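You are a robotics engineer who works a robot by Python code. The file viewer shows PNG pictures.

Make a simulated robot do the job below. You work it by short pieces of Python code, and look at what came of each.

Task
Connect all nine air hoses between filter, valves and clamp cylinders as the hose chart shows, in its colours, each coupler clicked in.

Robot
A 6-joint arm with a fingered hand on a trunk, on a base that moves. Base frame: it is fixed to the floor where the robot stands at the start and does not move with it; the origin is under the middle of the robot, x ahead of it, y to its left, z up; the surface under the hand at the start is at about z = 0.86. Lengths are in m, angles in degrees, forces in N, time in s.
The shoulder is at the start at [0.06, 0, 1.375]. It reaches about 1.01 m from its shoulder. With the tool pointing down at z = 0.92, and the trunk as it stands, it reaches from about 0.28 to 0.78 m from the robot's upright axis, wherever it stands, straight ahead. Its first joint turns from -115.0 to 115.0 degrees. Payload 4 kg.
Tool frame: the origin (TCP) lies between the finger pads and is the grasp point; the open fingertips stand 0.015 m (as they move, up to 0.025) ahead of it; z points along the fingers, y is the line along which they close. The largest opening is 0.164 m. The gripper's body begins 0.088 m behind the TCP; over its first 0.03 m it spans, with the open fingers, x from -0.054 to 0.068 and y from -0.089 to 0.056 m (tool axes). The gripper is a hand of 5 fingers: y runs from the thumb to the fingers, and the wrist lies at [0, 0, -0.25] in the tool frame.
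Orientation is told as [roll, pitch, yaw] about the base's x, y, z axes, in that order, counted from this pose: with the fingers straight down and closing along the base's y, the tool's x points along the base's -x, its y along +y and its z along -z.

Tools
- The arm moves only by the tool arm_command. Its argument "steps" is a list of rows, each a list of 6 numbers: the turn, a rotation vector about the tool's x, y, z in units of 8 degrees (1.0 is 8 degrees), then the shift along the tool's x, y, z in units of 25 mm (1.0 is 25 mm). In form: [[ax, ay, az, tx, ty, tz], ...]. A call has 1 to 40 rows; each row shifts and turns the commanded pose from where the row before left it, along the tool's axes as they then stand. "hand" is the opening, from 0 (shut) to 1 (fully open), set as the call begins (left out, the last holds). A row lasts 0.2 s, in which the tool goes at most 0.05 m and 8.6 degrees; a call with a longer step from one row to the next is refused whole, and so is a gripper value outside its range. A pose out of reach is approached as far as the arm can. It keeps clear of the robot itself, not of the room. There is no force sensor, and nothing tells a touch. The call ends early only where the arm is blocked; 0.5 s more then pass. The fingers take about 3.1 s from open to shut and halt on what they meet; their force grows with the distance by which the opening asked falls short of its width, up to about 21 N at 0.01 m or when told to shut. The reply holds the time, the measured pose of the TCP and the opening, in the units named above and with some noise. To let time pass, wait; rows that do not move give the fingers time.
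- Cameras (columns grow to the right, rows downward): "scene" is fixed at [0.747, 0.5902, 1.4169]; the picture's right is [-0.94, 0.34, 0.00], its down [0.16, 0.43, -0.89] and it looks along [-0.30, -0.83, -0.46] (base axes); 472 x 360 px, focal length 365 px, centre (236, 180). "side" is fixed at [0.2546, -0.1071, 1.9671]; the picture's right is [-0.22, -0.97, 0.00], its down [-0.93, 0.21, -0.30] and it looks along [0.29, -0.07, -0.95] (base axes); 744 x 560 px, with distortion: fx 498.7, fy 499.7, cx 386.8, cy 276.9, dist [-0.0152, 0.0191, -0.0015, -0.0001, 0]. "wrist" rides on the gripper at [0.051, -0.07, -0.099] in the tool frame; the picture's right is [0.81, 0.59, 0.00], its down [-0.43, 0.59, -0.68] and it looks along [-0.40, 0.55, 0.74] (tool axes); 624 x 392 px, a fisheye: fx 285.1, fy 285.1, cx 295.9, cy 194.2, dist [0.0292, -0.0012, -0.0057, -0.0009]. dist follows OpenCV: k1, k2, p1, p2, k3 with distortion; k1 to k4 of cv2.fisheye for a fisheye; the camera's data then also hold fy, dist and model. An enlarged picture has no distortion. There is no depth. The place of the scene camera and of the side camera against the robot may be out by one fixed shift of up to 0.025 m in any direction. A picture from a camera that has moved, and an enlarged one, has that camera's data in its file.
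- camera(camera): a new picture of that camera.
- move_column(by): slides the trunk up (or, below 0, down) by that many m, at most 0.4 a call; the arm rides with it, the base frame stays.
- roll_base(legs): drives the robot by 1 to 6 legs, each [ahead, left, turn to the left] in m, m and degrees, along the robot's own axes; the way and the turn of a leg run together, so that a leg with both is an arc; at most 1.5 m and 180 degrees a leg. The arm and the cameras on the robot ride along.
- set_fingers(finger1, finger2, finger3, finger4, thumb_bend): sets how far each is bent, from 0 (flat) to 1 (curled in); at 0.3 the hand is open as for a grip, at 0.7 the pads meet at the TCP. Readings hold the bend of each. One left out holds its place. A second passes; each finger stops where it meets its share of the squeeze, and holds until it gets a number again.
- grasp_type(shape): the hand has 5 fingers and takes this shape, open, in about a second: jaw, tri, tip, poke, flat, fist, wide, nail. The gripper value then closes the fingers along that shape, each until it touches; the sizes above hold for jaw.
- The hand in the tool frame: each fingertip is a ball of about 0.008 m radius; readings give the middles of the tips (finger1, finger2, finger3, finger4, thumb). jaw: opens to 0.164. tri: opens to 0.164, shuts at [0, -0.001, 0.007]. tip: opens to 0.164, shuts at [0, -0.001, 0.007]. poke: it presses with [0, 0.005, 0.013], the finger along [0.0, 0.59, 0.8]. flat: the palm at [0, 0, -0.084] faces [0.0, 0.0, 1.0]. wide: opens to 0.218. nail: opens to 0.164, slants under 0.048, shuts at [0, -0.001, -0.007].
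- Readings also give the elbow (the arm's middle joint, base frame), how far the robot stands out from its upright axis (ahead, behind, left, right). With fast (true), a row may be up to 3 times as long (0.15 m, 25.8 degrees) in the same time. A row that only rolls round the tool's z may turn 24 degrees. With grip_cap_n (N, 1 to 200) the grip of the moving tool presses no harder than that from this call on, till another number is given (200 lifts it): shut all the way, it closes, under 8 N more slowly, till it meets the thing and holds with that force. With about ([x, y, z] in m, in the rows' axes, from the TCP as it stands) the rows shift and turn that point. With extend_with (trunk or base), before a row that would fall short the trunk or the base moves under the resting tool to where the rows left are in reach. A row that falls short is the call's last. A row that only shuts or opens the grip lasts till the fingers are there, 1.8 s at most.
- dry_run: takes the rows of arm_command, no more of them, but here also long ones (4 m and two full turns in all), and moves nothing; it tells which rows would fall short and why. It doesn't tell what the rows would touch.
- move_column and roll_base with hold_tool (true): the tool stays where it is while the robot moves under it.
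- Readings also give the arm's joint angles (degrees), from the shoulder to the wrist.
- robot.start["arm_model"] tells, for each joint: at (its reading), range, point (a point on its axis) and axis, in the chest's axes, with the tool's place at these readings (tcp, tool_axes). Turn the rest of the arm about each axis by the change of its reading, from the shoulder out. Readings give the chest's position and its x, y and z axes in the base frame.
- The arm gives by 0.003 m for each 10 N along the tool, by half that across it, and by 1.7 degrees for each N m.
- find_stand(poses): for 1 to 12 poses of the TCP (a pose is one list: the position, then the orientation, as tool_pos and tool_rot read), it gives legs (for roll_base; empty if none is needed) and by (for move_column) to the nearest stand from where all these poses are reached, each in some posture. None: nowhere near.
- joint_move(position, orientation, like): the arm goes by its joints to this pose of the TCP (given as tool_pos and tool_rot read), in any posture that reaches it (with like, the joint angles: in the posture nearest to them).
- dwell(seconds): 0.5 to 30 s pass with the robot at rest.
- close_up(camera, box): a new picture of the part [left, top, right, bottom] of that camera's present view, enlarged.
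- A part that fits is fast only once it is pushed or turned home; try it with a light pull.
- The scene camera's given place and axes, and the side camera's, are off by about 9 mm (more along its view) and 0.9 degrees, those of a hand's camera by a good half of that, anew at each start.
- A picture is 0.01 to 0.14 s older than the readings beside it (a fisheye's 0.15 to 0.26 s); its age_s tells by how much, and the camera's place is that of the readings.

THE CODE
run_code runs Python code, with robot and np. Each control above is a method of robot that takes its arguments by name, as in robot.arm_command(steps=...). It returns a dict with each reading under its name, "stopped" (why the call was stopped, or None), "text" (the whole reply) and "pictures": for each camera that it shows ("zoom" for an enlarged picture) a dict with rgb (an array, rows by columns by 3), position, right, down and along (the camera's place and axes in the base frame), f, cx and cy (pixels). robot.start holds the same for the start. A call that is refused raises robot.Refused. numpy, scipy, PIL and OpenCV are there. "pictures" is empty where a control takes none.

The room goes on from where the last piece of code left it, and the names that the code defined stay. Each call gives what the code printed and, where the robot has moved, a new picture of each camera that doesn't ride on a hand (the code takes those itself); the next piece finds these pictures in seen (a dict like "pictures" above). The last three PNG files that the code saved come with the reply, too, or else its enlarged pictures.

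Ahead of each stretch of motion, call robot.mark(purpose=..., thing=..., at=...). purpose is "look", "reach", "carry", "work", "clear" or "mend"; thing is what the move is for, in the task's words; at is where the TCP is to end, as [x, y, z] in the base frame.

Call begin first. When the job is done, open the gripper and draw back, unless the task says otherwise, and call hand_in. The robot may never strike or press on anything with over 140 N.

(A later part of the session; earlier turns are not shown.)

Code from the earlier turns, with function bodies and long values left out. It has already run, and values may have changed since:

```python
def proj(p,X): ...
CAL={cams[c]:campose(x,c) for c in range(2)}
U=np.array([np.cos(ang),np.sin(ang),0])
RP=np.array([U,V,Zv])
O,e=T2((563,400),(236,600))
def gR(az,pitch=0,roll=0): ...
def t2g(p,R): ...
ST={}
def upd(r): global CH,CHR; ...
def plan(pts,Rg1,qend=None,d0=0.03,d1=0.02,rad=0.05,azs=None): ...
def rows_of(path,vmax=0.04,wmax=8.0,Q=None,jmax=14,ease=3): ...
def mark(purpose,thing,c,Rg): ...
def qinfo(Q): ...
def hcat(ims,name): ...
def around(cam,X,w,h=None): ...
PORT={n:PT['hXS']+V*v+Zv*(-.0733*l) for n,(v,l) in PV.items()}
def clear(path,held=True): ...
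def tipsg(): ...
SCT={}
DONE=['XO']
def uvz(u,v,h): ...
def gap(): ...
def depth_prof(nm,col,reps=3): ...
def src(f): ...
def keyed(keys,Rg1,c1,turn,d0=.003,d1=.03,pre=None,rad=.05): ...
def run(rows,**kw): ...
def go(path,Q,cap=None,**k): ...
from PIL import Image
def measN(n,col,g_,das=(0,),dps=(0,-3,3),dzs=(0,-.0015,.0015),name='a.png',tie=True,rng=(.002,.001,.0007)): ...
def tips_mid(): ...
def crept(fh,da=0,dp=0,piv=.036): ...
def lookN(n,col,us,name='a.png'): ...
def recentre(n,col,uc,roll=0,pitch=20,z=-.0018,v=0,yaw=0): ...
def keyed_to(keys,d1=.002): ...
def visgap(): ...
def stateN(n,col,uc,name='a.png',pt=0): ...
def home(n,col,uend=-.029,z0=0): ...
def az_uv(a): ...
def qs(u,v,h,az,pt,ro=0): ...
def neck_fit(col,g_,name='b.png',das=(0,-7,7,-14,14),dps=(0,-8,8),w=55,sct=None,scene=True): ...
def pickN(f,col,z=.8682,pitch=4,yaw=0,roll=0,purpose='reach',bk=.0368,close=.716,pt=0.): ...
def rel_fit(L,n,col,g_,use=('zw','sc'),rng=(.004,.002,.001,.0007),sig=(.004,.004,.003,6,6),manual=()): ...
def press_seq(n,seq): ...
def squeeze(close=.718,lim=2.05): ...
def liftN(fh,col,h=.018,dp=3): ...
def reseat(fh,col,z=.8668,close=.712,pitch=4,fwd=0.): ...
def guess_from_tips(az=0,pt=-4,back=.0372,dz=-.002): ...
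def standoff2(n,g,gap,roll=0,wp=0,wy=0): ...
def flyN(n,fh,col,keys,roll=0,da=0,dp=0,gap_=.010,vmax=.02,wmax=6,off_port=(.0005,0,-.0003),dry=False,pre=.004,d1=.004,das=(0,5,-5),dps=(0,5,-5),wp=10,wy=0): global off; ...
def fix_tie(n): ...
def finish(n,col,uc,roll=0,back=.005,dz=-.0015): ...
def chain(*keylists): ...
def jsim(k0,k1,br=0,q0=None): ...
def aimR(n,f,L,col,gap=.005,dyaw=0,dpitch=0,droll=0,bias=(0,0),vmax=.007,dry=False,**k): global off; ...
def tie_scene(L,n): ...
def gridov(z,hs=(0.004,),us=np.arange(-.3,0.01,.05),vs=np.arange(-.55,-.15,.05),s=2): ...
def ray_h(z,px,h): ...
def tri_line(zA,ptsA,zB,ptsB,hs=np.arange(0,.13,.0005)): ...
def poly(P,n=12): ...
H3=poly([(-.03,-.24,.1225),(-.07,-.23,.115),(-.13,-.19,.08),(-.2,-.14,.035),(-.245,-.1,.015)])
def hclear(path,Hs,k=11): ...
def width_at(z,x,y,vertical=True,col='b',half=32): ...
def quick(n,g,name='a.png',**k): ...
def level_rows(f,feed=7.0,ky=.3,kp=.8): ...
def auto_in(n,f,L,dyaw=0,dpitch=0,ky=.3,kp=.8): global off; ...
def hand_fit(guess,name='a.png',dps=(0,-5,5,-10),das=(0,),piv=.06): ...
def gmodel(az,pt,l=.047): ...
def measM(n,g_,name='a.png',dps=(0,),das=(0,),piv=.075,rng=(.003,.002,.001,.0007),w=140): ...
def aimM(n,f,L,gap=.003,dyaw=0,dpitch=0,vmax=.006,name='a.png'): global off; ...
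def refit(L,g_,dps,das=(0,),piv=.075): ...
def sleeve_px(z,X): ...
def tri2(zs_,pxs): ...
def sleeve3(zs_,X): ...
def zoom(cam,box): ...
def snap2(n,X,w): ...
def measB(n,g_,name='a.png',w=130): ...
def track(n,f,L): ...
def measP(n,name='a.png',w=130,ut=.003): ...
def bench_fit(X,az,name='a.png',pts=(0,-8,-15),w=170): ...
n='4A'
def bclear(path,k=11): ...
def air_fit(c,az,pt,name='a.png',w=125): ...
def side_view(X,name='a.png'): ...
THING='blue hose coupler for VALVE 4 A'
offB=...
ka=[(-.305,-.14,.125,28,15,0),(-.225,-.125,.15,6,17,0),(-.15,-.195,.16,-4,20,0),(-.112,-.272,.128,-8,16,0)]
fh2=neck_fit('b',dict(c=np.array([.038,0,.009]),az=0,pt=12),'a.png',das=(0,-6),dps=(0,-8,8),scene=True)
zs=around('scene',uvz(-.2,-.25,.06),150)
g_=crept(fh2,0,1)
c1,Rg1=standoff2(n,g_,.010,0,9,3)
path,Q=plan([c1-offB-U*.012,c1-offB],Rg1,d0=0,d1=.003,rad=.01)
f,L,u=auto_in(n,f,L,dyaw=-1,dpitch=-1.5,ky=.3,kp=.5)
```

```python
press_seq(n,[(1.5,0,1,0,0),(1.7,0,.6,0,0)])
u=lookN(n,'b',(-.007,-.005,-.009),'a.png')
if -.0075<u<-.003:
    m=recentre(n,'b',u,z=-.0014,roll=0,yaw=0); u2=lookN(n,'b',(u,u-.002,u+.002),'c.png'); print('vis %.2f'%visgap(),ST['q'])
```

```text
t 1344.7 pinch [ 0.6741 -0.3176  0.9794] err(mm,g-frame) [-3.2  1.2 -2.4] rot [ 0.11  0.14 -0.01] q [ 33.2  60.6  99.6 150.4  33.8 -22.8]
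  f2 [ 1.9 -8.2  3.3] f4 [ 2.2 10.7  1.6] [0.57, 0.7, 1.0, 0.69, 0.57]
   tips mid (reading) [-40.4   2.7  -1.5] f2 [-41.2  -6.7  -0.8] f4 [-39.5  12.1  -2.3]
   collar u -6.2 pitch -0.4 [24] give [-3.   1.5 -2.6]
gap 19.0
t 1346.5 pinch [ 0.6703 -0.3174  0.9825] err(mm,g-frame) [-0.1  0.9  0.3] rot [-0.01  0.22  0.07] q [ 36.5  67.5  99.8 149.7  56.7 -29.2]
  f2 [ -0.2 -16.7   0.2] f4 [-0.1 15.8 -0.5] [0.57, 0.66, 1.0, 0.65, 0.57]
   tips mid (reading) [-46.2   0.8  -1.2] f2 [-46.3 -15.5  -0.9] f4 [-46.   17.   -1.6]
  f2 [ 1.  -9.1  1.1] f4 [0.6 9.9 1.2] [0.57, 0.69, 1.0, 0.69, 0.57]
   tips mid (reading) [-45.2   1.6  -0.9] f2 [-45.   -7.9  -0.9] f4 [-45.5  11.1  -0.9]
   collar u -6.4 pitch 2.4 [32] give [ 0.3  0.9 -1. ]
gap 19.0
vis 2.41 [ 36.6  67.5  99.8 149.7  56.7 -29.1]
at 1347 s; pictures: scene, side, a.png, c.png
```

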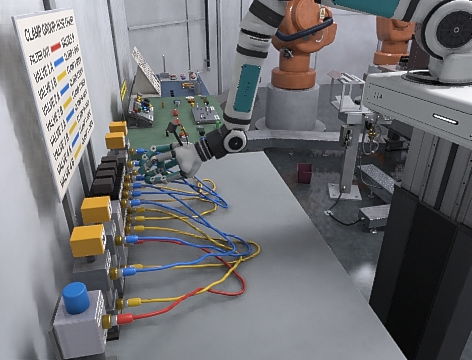

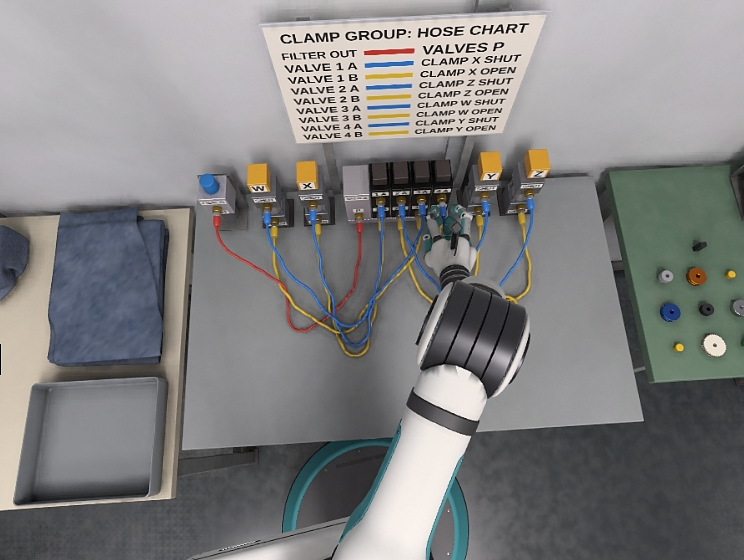

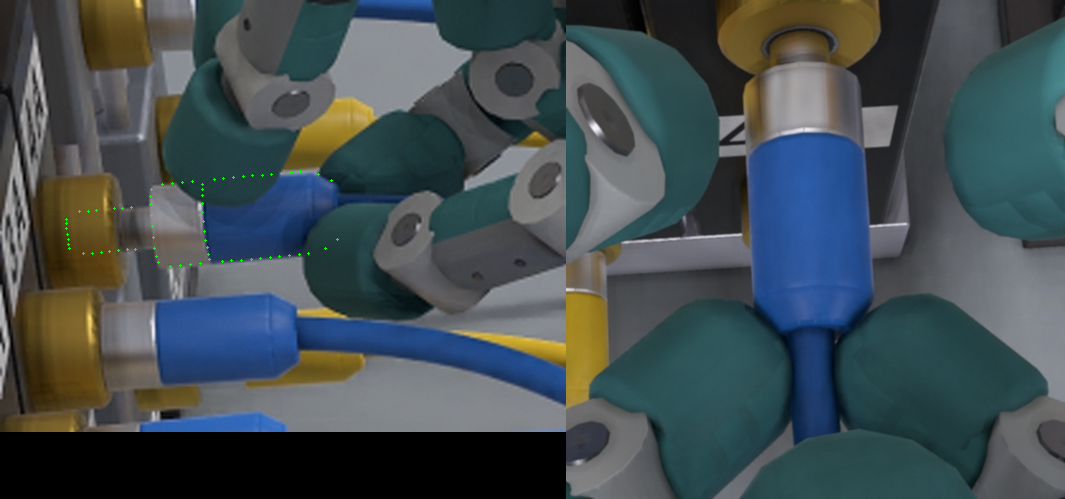

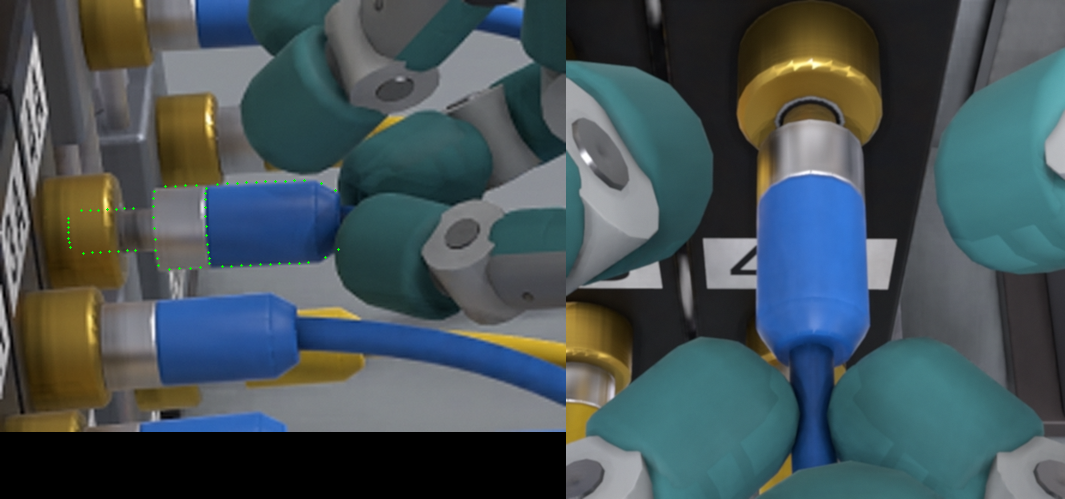

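```python
ok=home(n,'b',uend=-.0275,z0=.0002); print(ok)
```

```text
t 1349.3 pinch [ 0.678  -0.3192  0.9817] err(mm,g-frame) [-10.9   0.3   0.2] rot [ 0.07  0.97 -0.32] q [ 35.8  67.8  98.  150.   54.5 -28.1]
  f2 [ 3.  -9.6  3.2] f4 [1.2 8.9 2.4] [0.57, 0.69, 1.0, 0.7, 0.57]
   tips mid (reading) [-37.1   0.3   1.4] f2 [-36.4  -9.    2. ] f4 [-37.7   9.5   0.8]
   collar u -0.2 pitch -0.1 [28] give [-10.4   0.3  -3.4]
gap 18.6
4A sleeve front -8.96 boss front 0.06 -> 9.02 [9.02 9.02]
t 1350.8 pinch [ 0.6725 -0.3184  0.9831] err(mm,g-frame) [ 0.7  0.3 -0.9] rot [0.02 0.22 0.16] q [ 36.4  67.5  99.6 149.8  56.5 -29. ]
  f2 [ 2.8 -9.7  2.5] f4 [2.9 9.8 1.9] [0.57, 0.68, 1.0, 0.68, 0.57]
   tips mid (reading) [-41.8   0.6   2.6] f2 [-41.9  -9.1   2.8] f4 [-41.7  10.4   2.3]
   collar u -0.2 pitch 0.1 [34] give [ 1.   0.3 -0.6]
4A sleeve front -8.95 boss front 0.05 -> 8.99 [8.99]
SEATED 8.99463556414569
True
at 1351 s; pictures: scene, side, b.png, a.png
```

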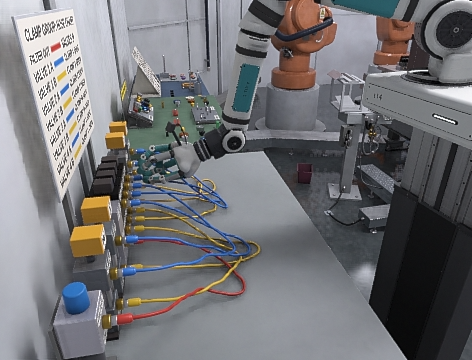

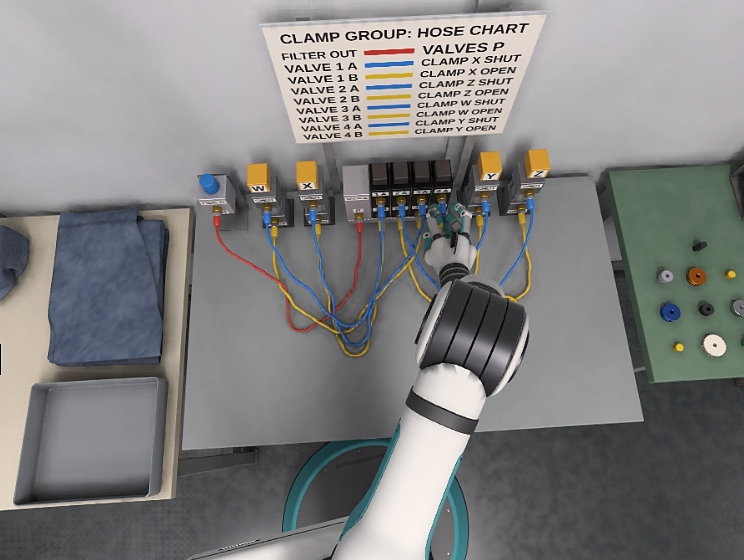

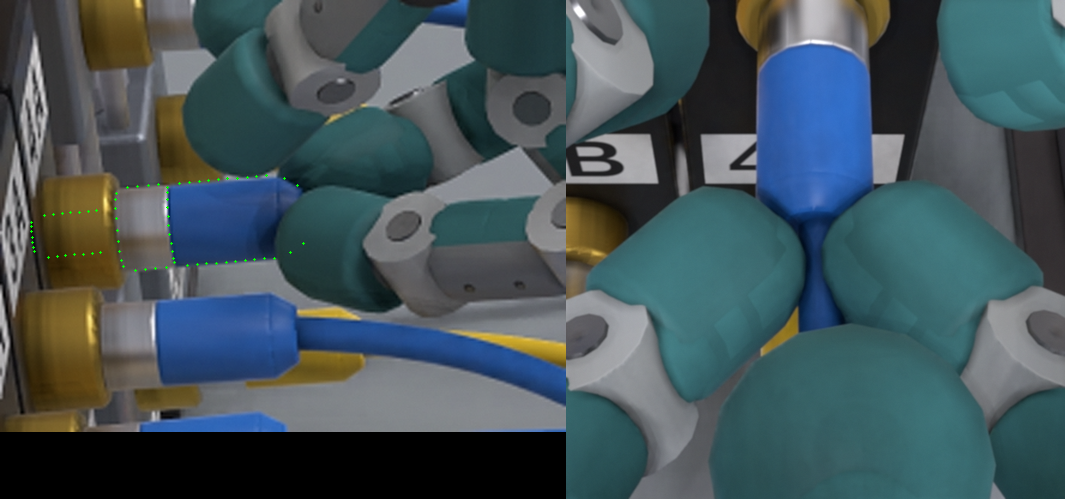

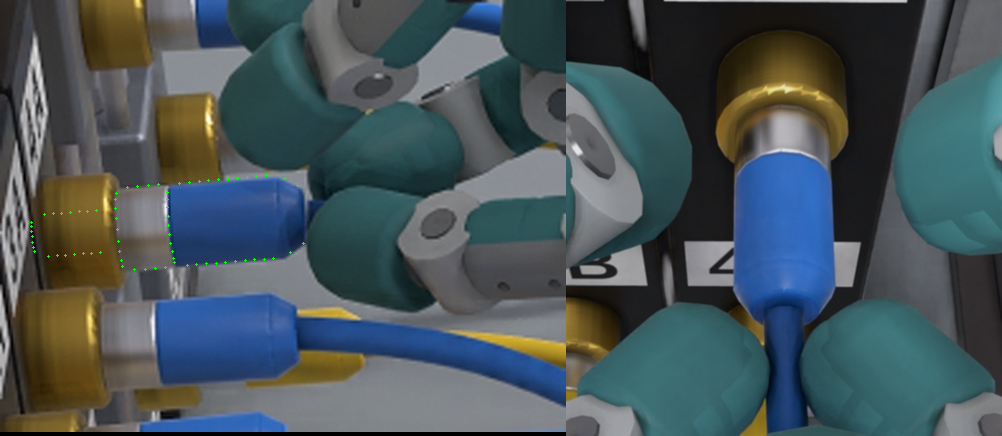

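```python
DONE.append('4A')
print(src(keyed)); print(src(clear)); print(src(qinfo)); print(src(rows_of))
c,Rg=t2g(ST['p'],ST['R']); print(c,Rg,ST['bend'],ST['q'], ST['r']['opening'] if 'opening' in ST['r'] else ST['r'].keys())
for cam in ('wrist','side','scene'):
    r=robot.camera(camera=cam); Image.fromarray(r['pictures'][cam]['rgb']).save(f'/tmp/c_{cam}.png')
```

```text
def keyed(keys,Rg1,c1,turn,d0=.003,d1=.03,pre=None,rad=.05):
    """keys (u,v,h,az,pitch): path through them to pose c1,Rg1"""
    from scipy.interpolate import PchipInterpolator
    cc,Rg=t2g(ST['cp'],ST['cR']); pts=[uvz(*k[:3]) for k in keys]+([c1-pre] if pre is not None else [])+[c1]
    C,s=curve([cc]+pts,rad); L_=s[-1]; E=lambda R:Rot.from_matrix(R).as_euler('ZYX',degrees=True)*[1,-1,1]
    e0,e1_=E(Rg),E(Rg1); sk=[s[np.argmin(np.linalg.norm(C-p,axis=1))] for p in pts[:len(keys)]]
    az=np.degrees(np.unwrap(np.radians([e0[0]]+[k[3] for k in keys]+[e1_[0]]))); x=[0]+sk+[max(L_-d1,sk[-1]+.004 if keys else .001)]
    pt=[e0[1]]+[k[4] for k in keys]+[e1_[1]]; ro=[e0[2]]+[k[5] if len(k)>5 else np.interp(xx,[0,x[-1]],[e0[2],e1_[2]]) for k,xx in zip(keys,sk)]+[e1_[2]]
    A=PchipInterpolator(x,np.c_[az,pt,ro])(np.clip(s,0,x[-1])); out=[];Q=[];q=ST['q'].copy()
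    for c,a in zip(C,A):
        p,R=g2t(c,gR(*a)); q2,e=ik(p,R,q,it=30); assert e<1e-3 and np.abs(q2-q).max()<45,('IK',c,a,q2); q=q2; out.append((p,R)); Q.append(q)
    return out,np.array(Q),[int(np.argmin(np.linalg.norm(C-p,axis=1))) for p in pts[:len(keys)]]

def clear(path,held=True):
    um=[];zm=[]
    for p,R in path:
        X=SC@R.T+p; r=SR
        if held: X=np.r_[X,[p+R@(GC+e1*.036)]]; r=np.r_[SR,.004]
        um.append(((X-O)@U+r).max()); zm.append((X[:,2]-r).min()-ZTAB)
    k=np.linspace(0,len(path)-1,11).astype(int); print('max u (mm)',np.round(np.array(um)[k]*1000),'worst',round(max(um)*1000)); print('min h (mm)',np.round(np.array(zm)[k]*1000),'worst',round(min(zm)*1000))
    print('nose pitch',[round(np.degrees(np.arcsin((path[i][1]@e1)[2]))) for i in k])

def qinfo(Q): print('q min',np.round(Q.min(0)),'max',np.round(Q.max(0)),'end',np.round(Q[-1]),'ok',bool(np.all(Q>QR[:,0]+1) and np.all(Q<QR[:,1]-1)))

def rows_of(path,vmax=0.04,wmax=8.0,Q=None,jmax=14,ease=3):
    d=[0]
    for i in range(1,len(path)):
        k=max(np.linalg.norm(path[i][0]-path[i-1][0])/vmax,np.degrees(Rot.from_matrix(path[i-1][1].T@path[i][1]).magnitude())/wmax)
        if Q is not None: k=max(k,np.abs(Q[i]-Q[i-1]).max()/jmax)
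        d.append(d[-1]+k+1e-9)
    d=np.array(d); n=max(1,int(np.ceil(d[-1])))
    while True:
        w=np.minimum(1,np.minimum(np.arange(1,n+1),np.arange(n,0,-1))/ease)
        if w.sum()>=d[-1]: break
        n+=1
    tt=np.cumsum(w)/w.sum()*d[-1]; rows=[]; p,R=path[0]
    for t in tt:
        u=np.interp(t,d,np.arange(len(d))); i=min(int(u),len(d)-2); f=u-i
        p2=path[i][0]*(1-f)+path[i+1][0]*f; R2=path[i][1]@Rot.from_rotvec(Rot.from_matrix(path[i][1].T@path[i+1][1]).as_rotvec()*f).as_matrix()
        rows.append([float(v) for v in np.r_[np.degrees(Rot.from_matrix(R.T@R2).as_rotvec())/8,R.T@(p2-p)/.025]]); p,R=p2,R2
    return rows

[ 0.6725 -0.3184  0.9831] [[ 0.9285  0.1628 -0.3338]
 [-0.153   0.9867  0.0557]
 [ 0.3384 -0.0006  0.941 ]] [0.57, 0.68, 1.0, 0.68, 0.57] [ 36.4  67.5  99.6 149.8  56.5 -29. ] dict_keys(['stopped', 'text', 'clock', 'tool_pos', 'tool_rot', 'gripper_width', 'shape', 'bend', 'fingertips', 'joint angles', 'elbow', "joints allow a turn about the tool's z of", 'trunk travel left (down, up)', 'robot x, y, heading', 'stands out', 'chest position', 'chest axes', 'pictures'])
at 1351 s; pictures: c_wrist.png, c_side.png, c_scene.png
```

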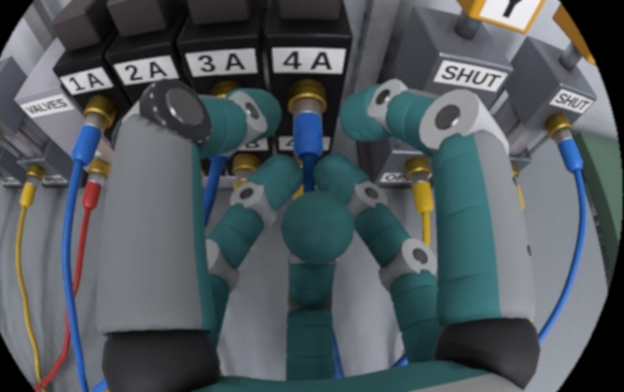

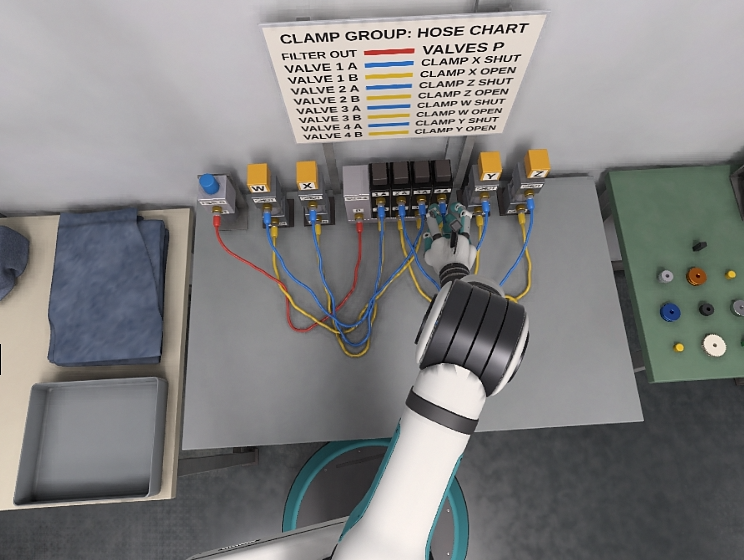

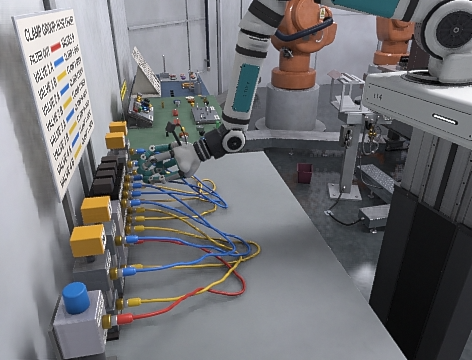

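```python
for keys in ([(-.06,-.285,.168,-6,15),(-.16,-.29,.26,-6,5)],[(-.06,-.285,.168,-6,15),(-.2,-.3,.28,-8,0)],[(-.06,-.285,.168,-6,15),(-.14,-.3,.25,-10,5),(-.24,-.40,.30,-25,-5)]):
    try:
        path,Q,ix=keyed_to(keys); qinfo(Q); clear(path,held=False); print(ix,len(path))
    except AssertionError as ex: print('fail',ex)
print(((c-O)@U), c)
```

```text
q min [ 37.  34. 100. 127.  38. -29.] max [ 44.  68. 125. 150.  57. -15.] end [ 44.  34. 125. 127.  38. -15.] ok True
max u (mm) [ -23.  -27.  -34.  -43.  -53.  -65.  -78.  -91. -104. -117. -130.] worst -23
min h (mm) [109. 129. 145. 161. 175. 188. 200. 213. 225. 238. 250.] worst 109
nose pitch [20, 18, 16, 14, 13, 11, 10, 8, 7, 6, 5]
[41] 160
q min [ 37.  26. 100. 120.  32. -29.] max [ 46.  68. 130. 150.  57.  -8.] end [ 46.  26. 130. 120.  32.  -8.] ok True
max u (mm) [ -23.  -28.  -38.  -51.  -67.  -83. -100. -117. -134. -151. -168.] worst -23
min h (mm) [109. 132. 152. 170. 185. 199. 214. 228. 242. 256. 270.] worst 109
nose pitch [20, 18, 15, 13, 11, 9, 7, 5, 3, 1, 0]
[33] 160
q min [ 37.  23. 100. 115.  21. -29.] max [ 54.  68. 127. 150.  57.   6.] end [ 54.  23. 127. 115.  21.   6.] ok True
max u (mm) [ -23.  -31.  -45.  -64.  -84. -106. -126. -146. -164. -183. -202.] worst -23
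min h (mm) [109. 140. 166. 190. 212. 231. 247. 259. 270. 280. 290.] worst 109
nose pitch [20, 17, 14, 11, 8, 6, 3, 1, -1, -3, -5]
[24, 83] 160
-0.043735358500615294 [ 0.6725 -0.3184  0.9831]
at 1351 s; pictures: none, as the robot has not moved
```

```python
keys=[(-.06,-.285,.168,-6,15),(-.115,-.29,.225,-7,8)]
mark('clear',THING,uvz(*keys[-1][:3]),gR(*keys[-1][3:]))
upd(robot.set_fingers(finger2=.668,finger4=.668))
path,Q,ix=keyed_to(keys); qinfo(Q); clear(path,held=False)
r=go(path,Q,vmax=.035,wmax=8)
r=robot.camera(camera='wrist'); Image.fromarray(r['pictures']['wrist']['rgb']).save('/tmp/c_wrist.png')
```

```text
q min [ 37.  43. 100. 135.  41. -29.] max [ 41.  68. 118. 150.  57. -20.] end [ 41.  43. 118. 135.  41. -20.] ok True
max u (mm) [-23. -26. -29. -34. -40. -46. -54. -61. -70. -78. -86.] worst -23
min h (mm) [109. 122. 136. 147. 158. 168. 178. 188. 197. 206. 215.] worst 109
nose pitch [20, 19, 17, 16, 15, 13, 12, 11, 10, 9, 8]
t 1353.3 pinch [ 0.6014 -0.3113  1.0849] err(mm,g-frame) [-0.2  1.1 -1.1] rot [-0.03 -0.03  0.  ] q [ 40.9  42.9 118.2 135.5  41.3 -20.2]
at 1353 s; pictures: scene, side, c_wrist.png
```

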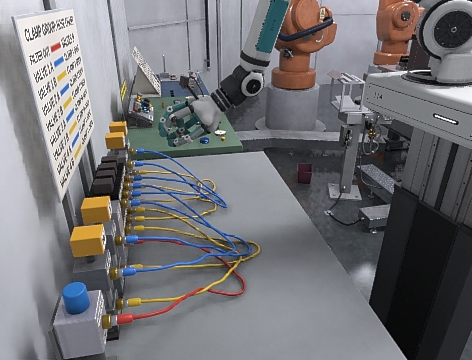

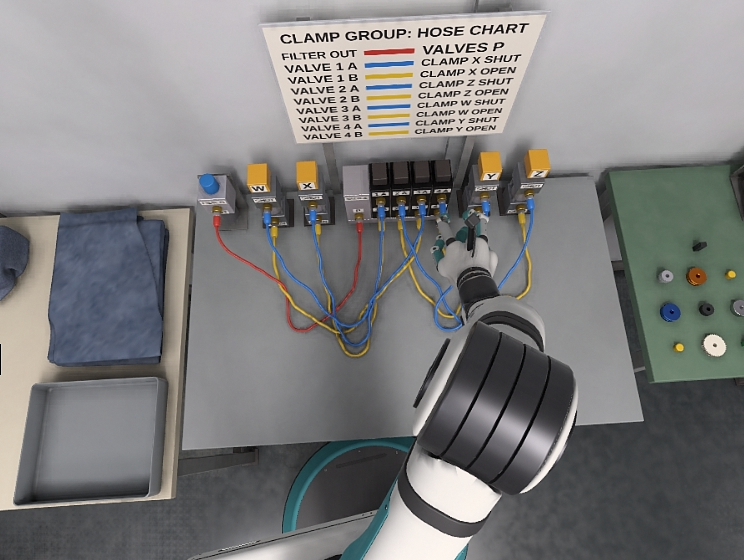

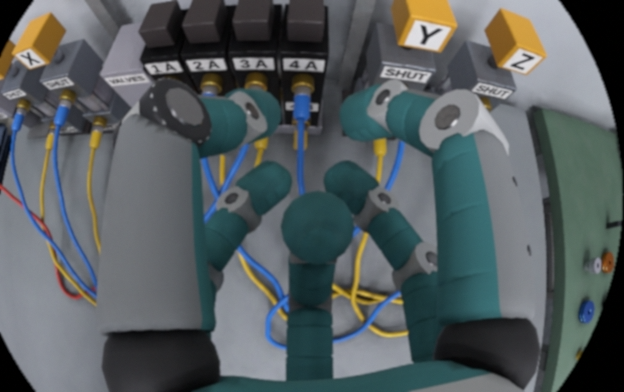

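```python
for keys in ([(-.18,-.33,.27,-14,2),(-.28,-.48,.31,-32,-5)],[(-.18,-.32,.27,-12,2),(-.30,-.42,.30,-28,-8)]):
    try:
        path,Q,ix=keyed_to(keys); qinfo(Q); clear(path,held=False); rows=rows_of(path,Q=Q,vmax=.04,wmax=8); print(len(rows), path[-1][0]); print(robot.dry_run(steps=rows)['text'][:600])
    except AssertionError as ex: print('fail',ex)
print(ST['r']['elbow'])
```

```text
q min [ 41.  24. 118. 105.  21. -20.] max [ 62.  43. 127. 135.  41.  15.] end [ 62.  24. 123. 105.  21.  15.] ok True
max u (mm) [ -86. -105. -124. -141. -157. -172. -185. -199. -213. -226. -240.] worst -86
min h (mm) [215. 228. 242. 254. 263. 271. 277. 283. 288. 294. 300.] worst 215
nose pitch [8, 6, 4, 2, 1, 0, -2, -3, -4, -4, -5]
9 [ 0.4061 -0.4719  1.1796]
every row is in reach
fingertips at the last pose, as now bent (base frame): [[0.415, -0.502, 1.194], [0.399, -0.486, 1.171], [0.392, -0.463, 1.229], [0.414, -0.459, 1.172], [0.438, -0.467, 1.194]]
q min [ 41.  19. 118. 105.  21. -20.] max [ 60.  43. 131. 135.  41.  12.] end [ 60.  19. 131. 105.  21.  12.] ok True
max u (mm) [ -86. -104. -122. -140. -157. -175. -192. -209. -226. -243. -259.] worst -86
min h (mm) [215. 227. 240. 251. 260. 267. 272. 277. 281. 286. 290.] worst 215
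nose pitch [8, 6, 5, 3, 1, 0, -2, -4, -5, -7, -8]
9 [ 0.3967 -0.4097  1.1696]
every row is in reach
fingertips at the last pose, as now bent (base frame): [[0.409, -0.44, 1.183], [0.39, -0.424, 1.161], [0.384, -0.403, 1.219], [0.404, -0.396, 1.162], [0.429, -0.403, 1.183]]
[0.261, -0.1738, 1.6014]
at 1353 s; pictures: scene, side
```

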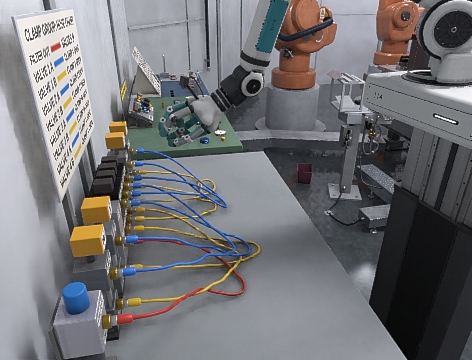

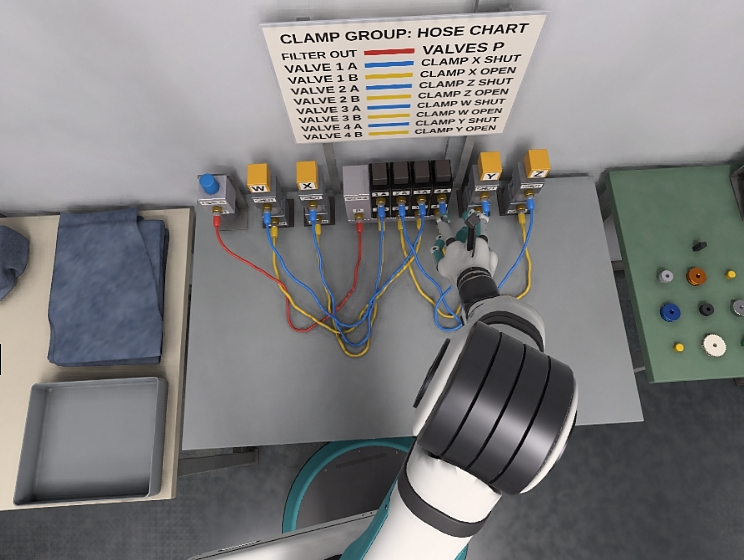

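```python
order=['F','P','WS','WO','XS','XO','1A','1B','2A','2B','3A','3B','4A','4B','YS','YO','ZS','ZO']
RES={}
for nm in order:
    col='red' if nm in('F','P') else ('blue' if nm[-1] in 'AS' else 'yellow')
    try: RES[nm]=depth_prof(nm,col,3)
    except Exception as ex: print(nm,'fail',ex)
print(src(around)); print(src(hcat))
```

```text
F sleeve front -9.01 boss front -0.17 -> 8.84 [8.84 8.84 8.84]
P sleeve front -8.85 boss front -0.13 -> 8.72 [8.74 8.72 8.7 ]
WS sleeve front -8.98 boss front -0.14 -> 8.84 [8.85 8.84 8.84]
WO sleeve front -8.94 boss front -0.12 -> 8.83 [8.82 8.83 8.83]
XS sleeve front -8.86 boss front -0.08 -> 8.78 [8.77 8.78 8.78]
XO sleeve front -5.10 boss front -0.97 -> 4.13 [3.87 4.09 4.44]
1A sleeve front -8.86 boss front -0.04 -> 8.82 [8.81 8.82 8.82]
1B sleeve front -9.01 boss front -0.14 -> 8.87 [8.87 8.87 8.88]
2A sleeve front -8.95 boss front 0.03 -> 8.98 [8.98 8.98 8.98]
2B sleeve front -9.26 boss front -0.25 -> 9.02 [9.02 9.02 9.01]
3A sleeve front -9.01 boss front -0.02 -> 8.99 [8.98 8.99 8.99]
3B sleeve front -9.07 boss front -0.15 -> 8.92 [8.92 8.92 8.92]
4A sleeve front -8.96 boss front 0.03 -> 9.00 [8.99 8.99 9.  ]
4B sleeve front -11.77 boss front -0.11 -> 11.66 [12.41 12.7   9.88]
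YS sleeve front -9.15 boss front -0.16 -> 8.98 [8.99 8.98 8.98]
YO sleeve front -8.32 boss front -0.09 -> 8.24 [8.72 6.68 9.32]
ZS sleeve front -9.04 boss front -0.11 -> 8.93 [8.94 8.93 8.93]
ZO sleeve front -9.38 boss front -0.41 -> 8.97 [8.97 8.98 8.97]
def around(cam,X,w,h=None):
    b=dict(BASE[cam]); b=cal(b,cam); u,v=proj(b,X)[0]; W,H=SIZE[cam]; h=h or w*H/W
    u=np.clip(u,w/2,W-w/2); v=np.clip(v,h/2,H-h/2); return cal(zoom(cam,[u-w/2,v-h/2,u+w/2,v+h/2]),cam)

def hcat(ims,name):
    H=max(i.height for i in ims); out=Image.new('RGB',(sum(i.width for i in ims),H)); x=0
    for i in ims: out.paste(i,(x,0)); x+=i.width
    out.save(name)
at 1353 s; pictures: 3158_zoom.png, 3159_zoom.png, 3160_zoom.png
```

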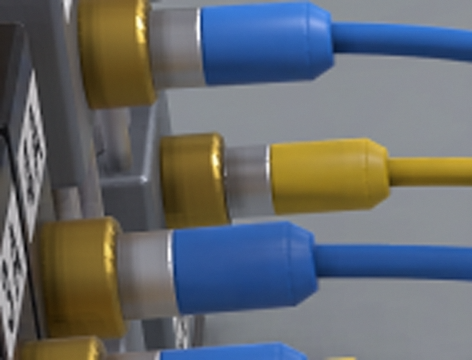

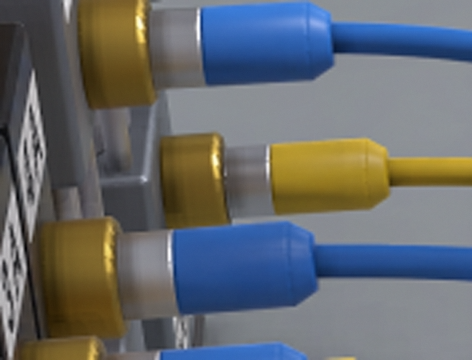

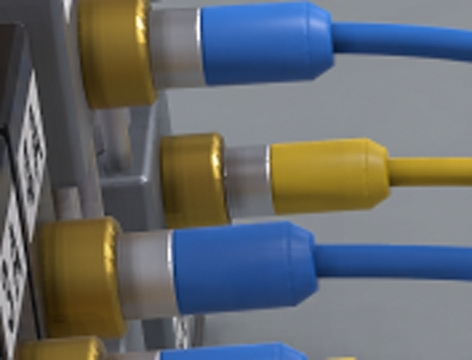

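```python
from PIL import ImageDraw
ims=[]
for nm in ('XO','4B','YO'):
    d=np.linalg.norm(PORT[nm]-CAL['scene'][0]); sc=around('scene',PORT[nm]-U*.01,max(365*.09/d,20)); im=Image.fromarray(sc['rgb']); dr=ImageDraw.Draw(im)
    for uu in (0,-.0089):
        p=proj(sc,PORT[nm]+U*uu)[0]; dr.ellipse([p[0]-2,p[1]-2,p[0]+2,p[1]+2],fill='red')
    dr.text((5,5),nm,fill='white'); ims.append(im)
hcat(ims,'/tmp/v1.png')
ims=[]
for nm in ('XO','2B','ZO'):
    sc=around('side',PORT[nm]-U*.01,50); ims.append(Image.fromarray(sc['rgb']).resize((520,391)))
hcat(ims,'/tmp/v2.png')
```

```text
at 1353 s; pictures: v1.png, v2.png
```

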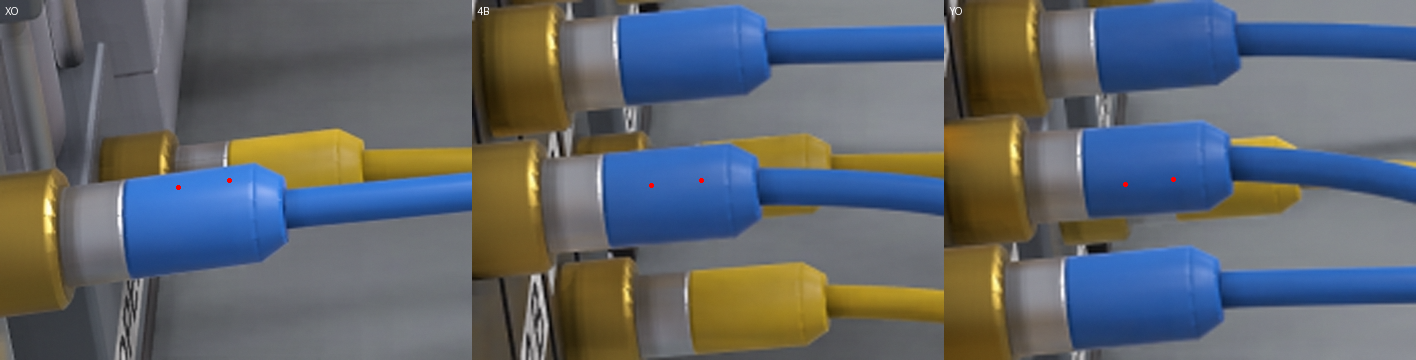

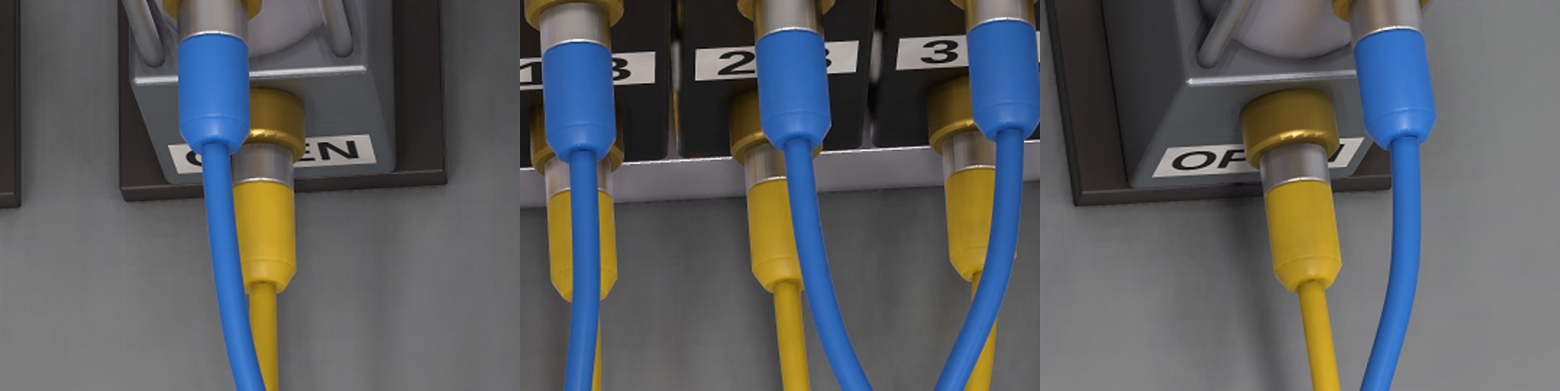

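```python
keys=[(-.18,-.33,.27,-14,2),(-.28,-.48,.31,-32,-5)]
path,Q,ix=keyed_to(keys)
mark('clear',THING,uvz(*keys[-1][:3]),gR(*keys[-1][3:]))
rows=rows_of(path,Q=Q,vmax=.03,wmax=6)
r=run(rows,hand=1)
print(r['gripper_width'],r['bend'],r['shape'])
```

```text
t 1355.8 pinch [ 0.4061 -0.4725  1.1715] err(mm,g-frame) [-0.8 -0.5  0.4] rot [0.1  0.09 0.01] q [ 62.3  23.4 123.3 104.4  20.9  15.5]
0.1632 [0.3, 0.3, 0.3, 0.3, 0.3] jaw
at 1356 s; pictures: scene, side
```

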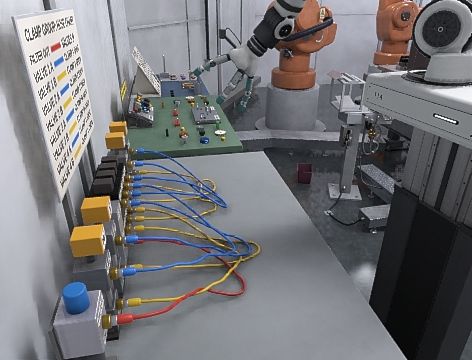

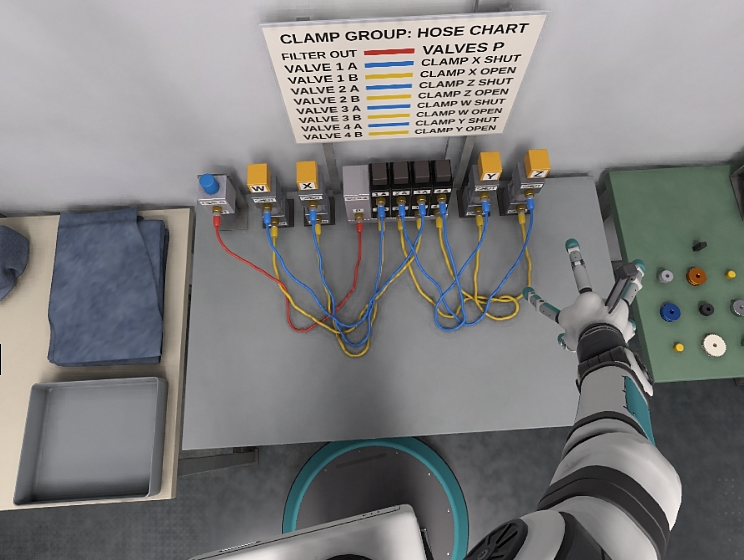

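```python
a=zoom('side',[195,150,415,370]); b=zoom('side',[370,150,570,350])
hcat([Image.fromarray(a['rgb']),Image.fromarray(b['rgb'])],'/tmp/v1.png')
a=zoom('side',[280,280,400,370]); b=zoom('side',[415,255,535,345])
hcat([Image.fromarray(a['rgb']),Image.fromarray(b['rgb'])],'/tmp/v2.png')
ims=[]
for nm in ('4B','YO','1B'):
    sc=around('side',PORT[nm]-U*.01,50); im=Image.fromarray(sc['rgb']); dr=ImageDraw.Draw(im)
    e=np.array(sc['position'])-PORT[nm]; e-=U*(e@U); e/=np.linalg.norm(e); t=np.cross(U,e)
    for uu,rr in ((0,.0095),(-.0089,.0074)):
        for an in np.radians([-70,-35,0,35,70]):
            p=proj(sc,PORT[nm]+U*uu+rr*(e*np.cos(an)+t*np.sin(an)))[0]; dr.ellipse([p[0]-2,p[1]-2,p[0]+2,p[1]+2],fill='red')
    dr.text((5,5),nm,fill='white'); ims.append(im.resize((520,391)))
hcat(ims,'/tmp/v3.png')
```

```text
at 1356 s; pictures: v1.png, v2.png, v3.png
```

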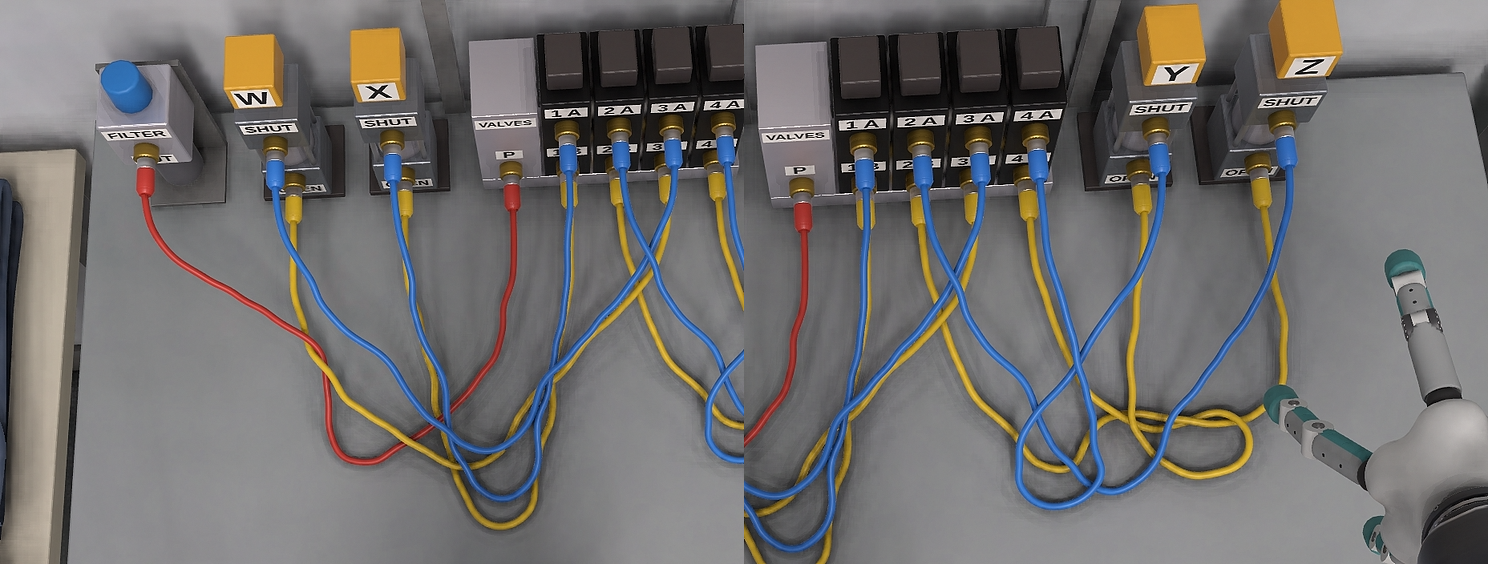

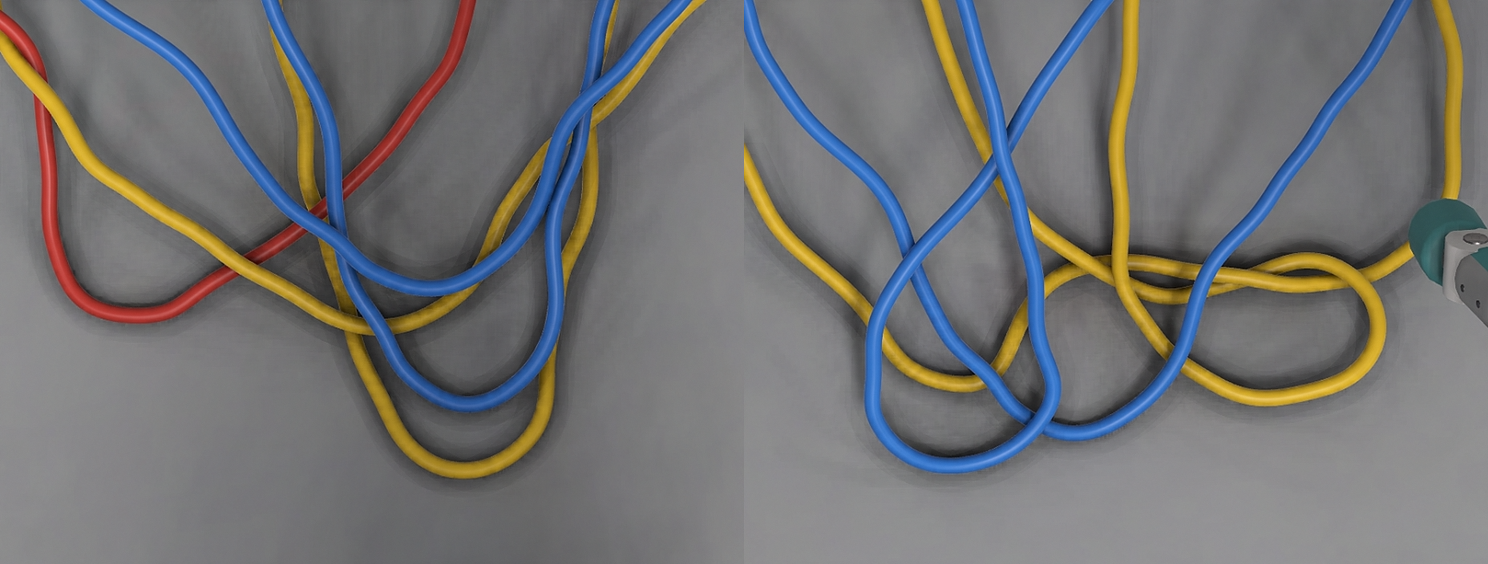

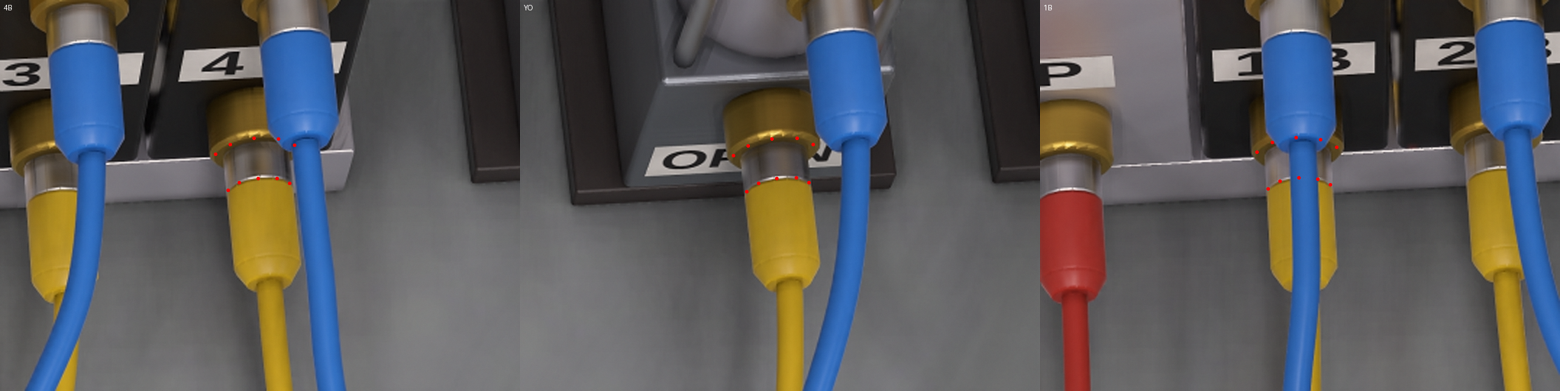

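```python
a=zoom('side',[255,0,555,150]); Image.fromarray(a['rgb']).save('/tmp/v1.png')
a=zoom('side',[465,282,525,327]); b=zoom('side',[345,280,405,325])
hcat([Image.fromarray(a['rgb']),Image.fromarray(b['rgb'])],'/tmp/v2.png')
a=zoom('scene',[190,170,240,220]); b=zoom('scene',[195,220,270,275])
hcat([Image.fromarray(a['rgb']),Image.fromarray(b['rgb'])],'/tmp/v3.png')
```

```text
at 1356 s; pictures: v1.png, v2.png, v3.png
```

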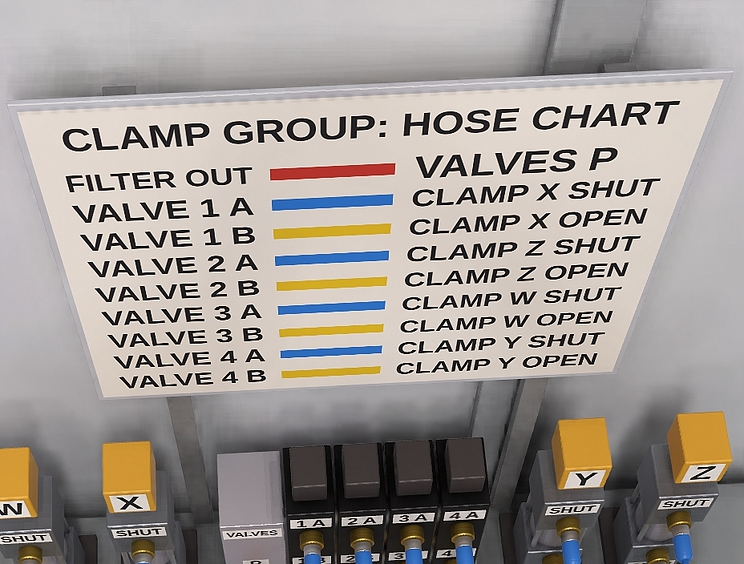

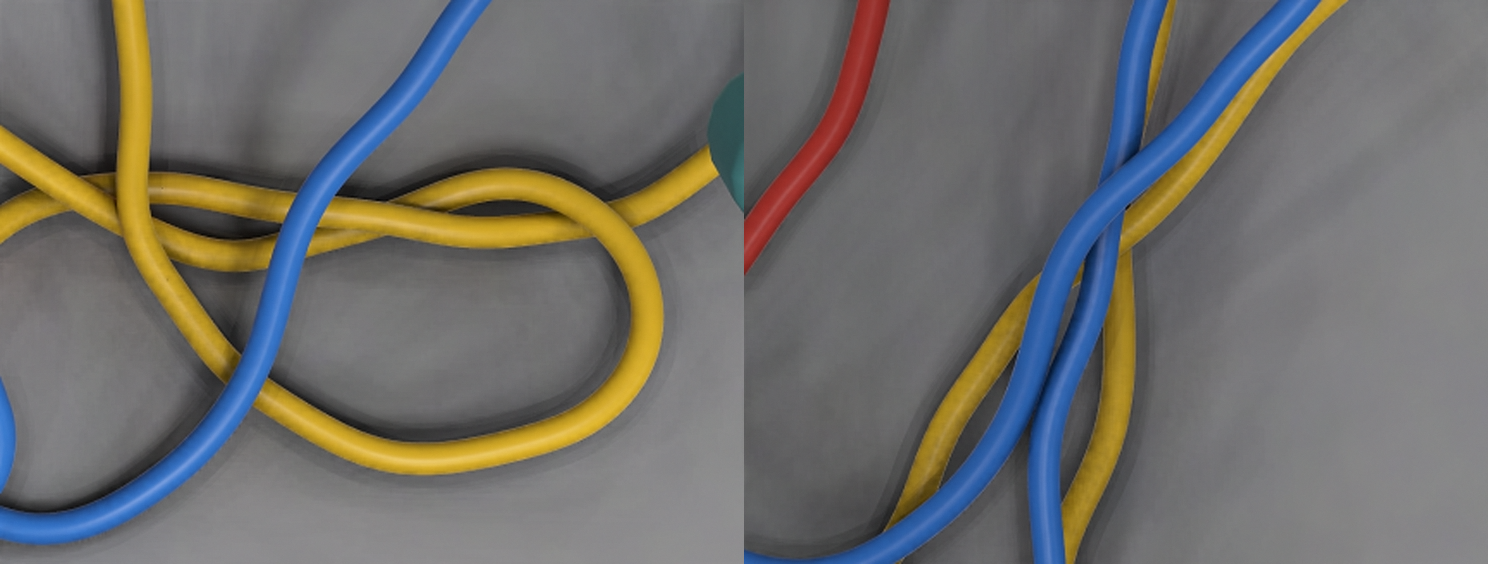

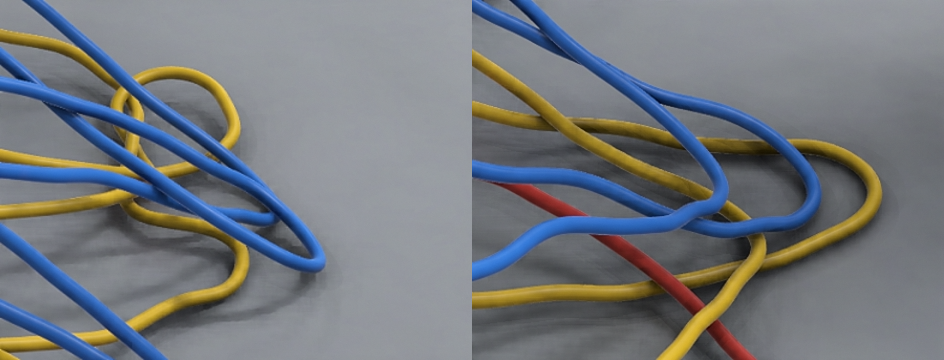

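Request:
hand_in()

```text
Handed in.
```

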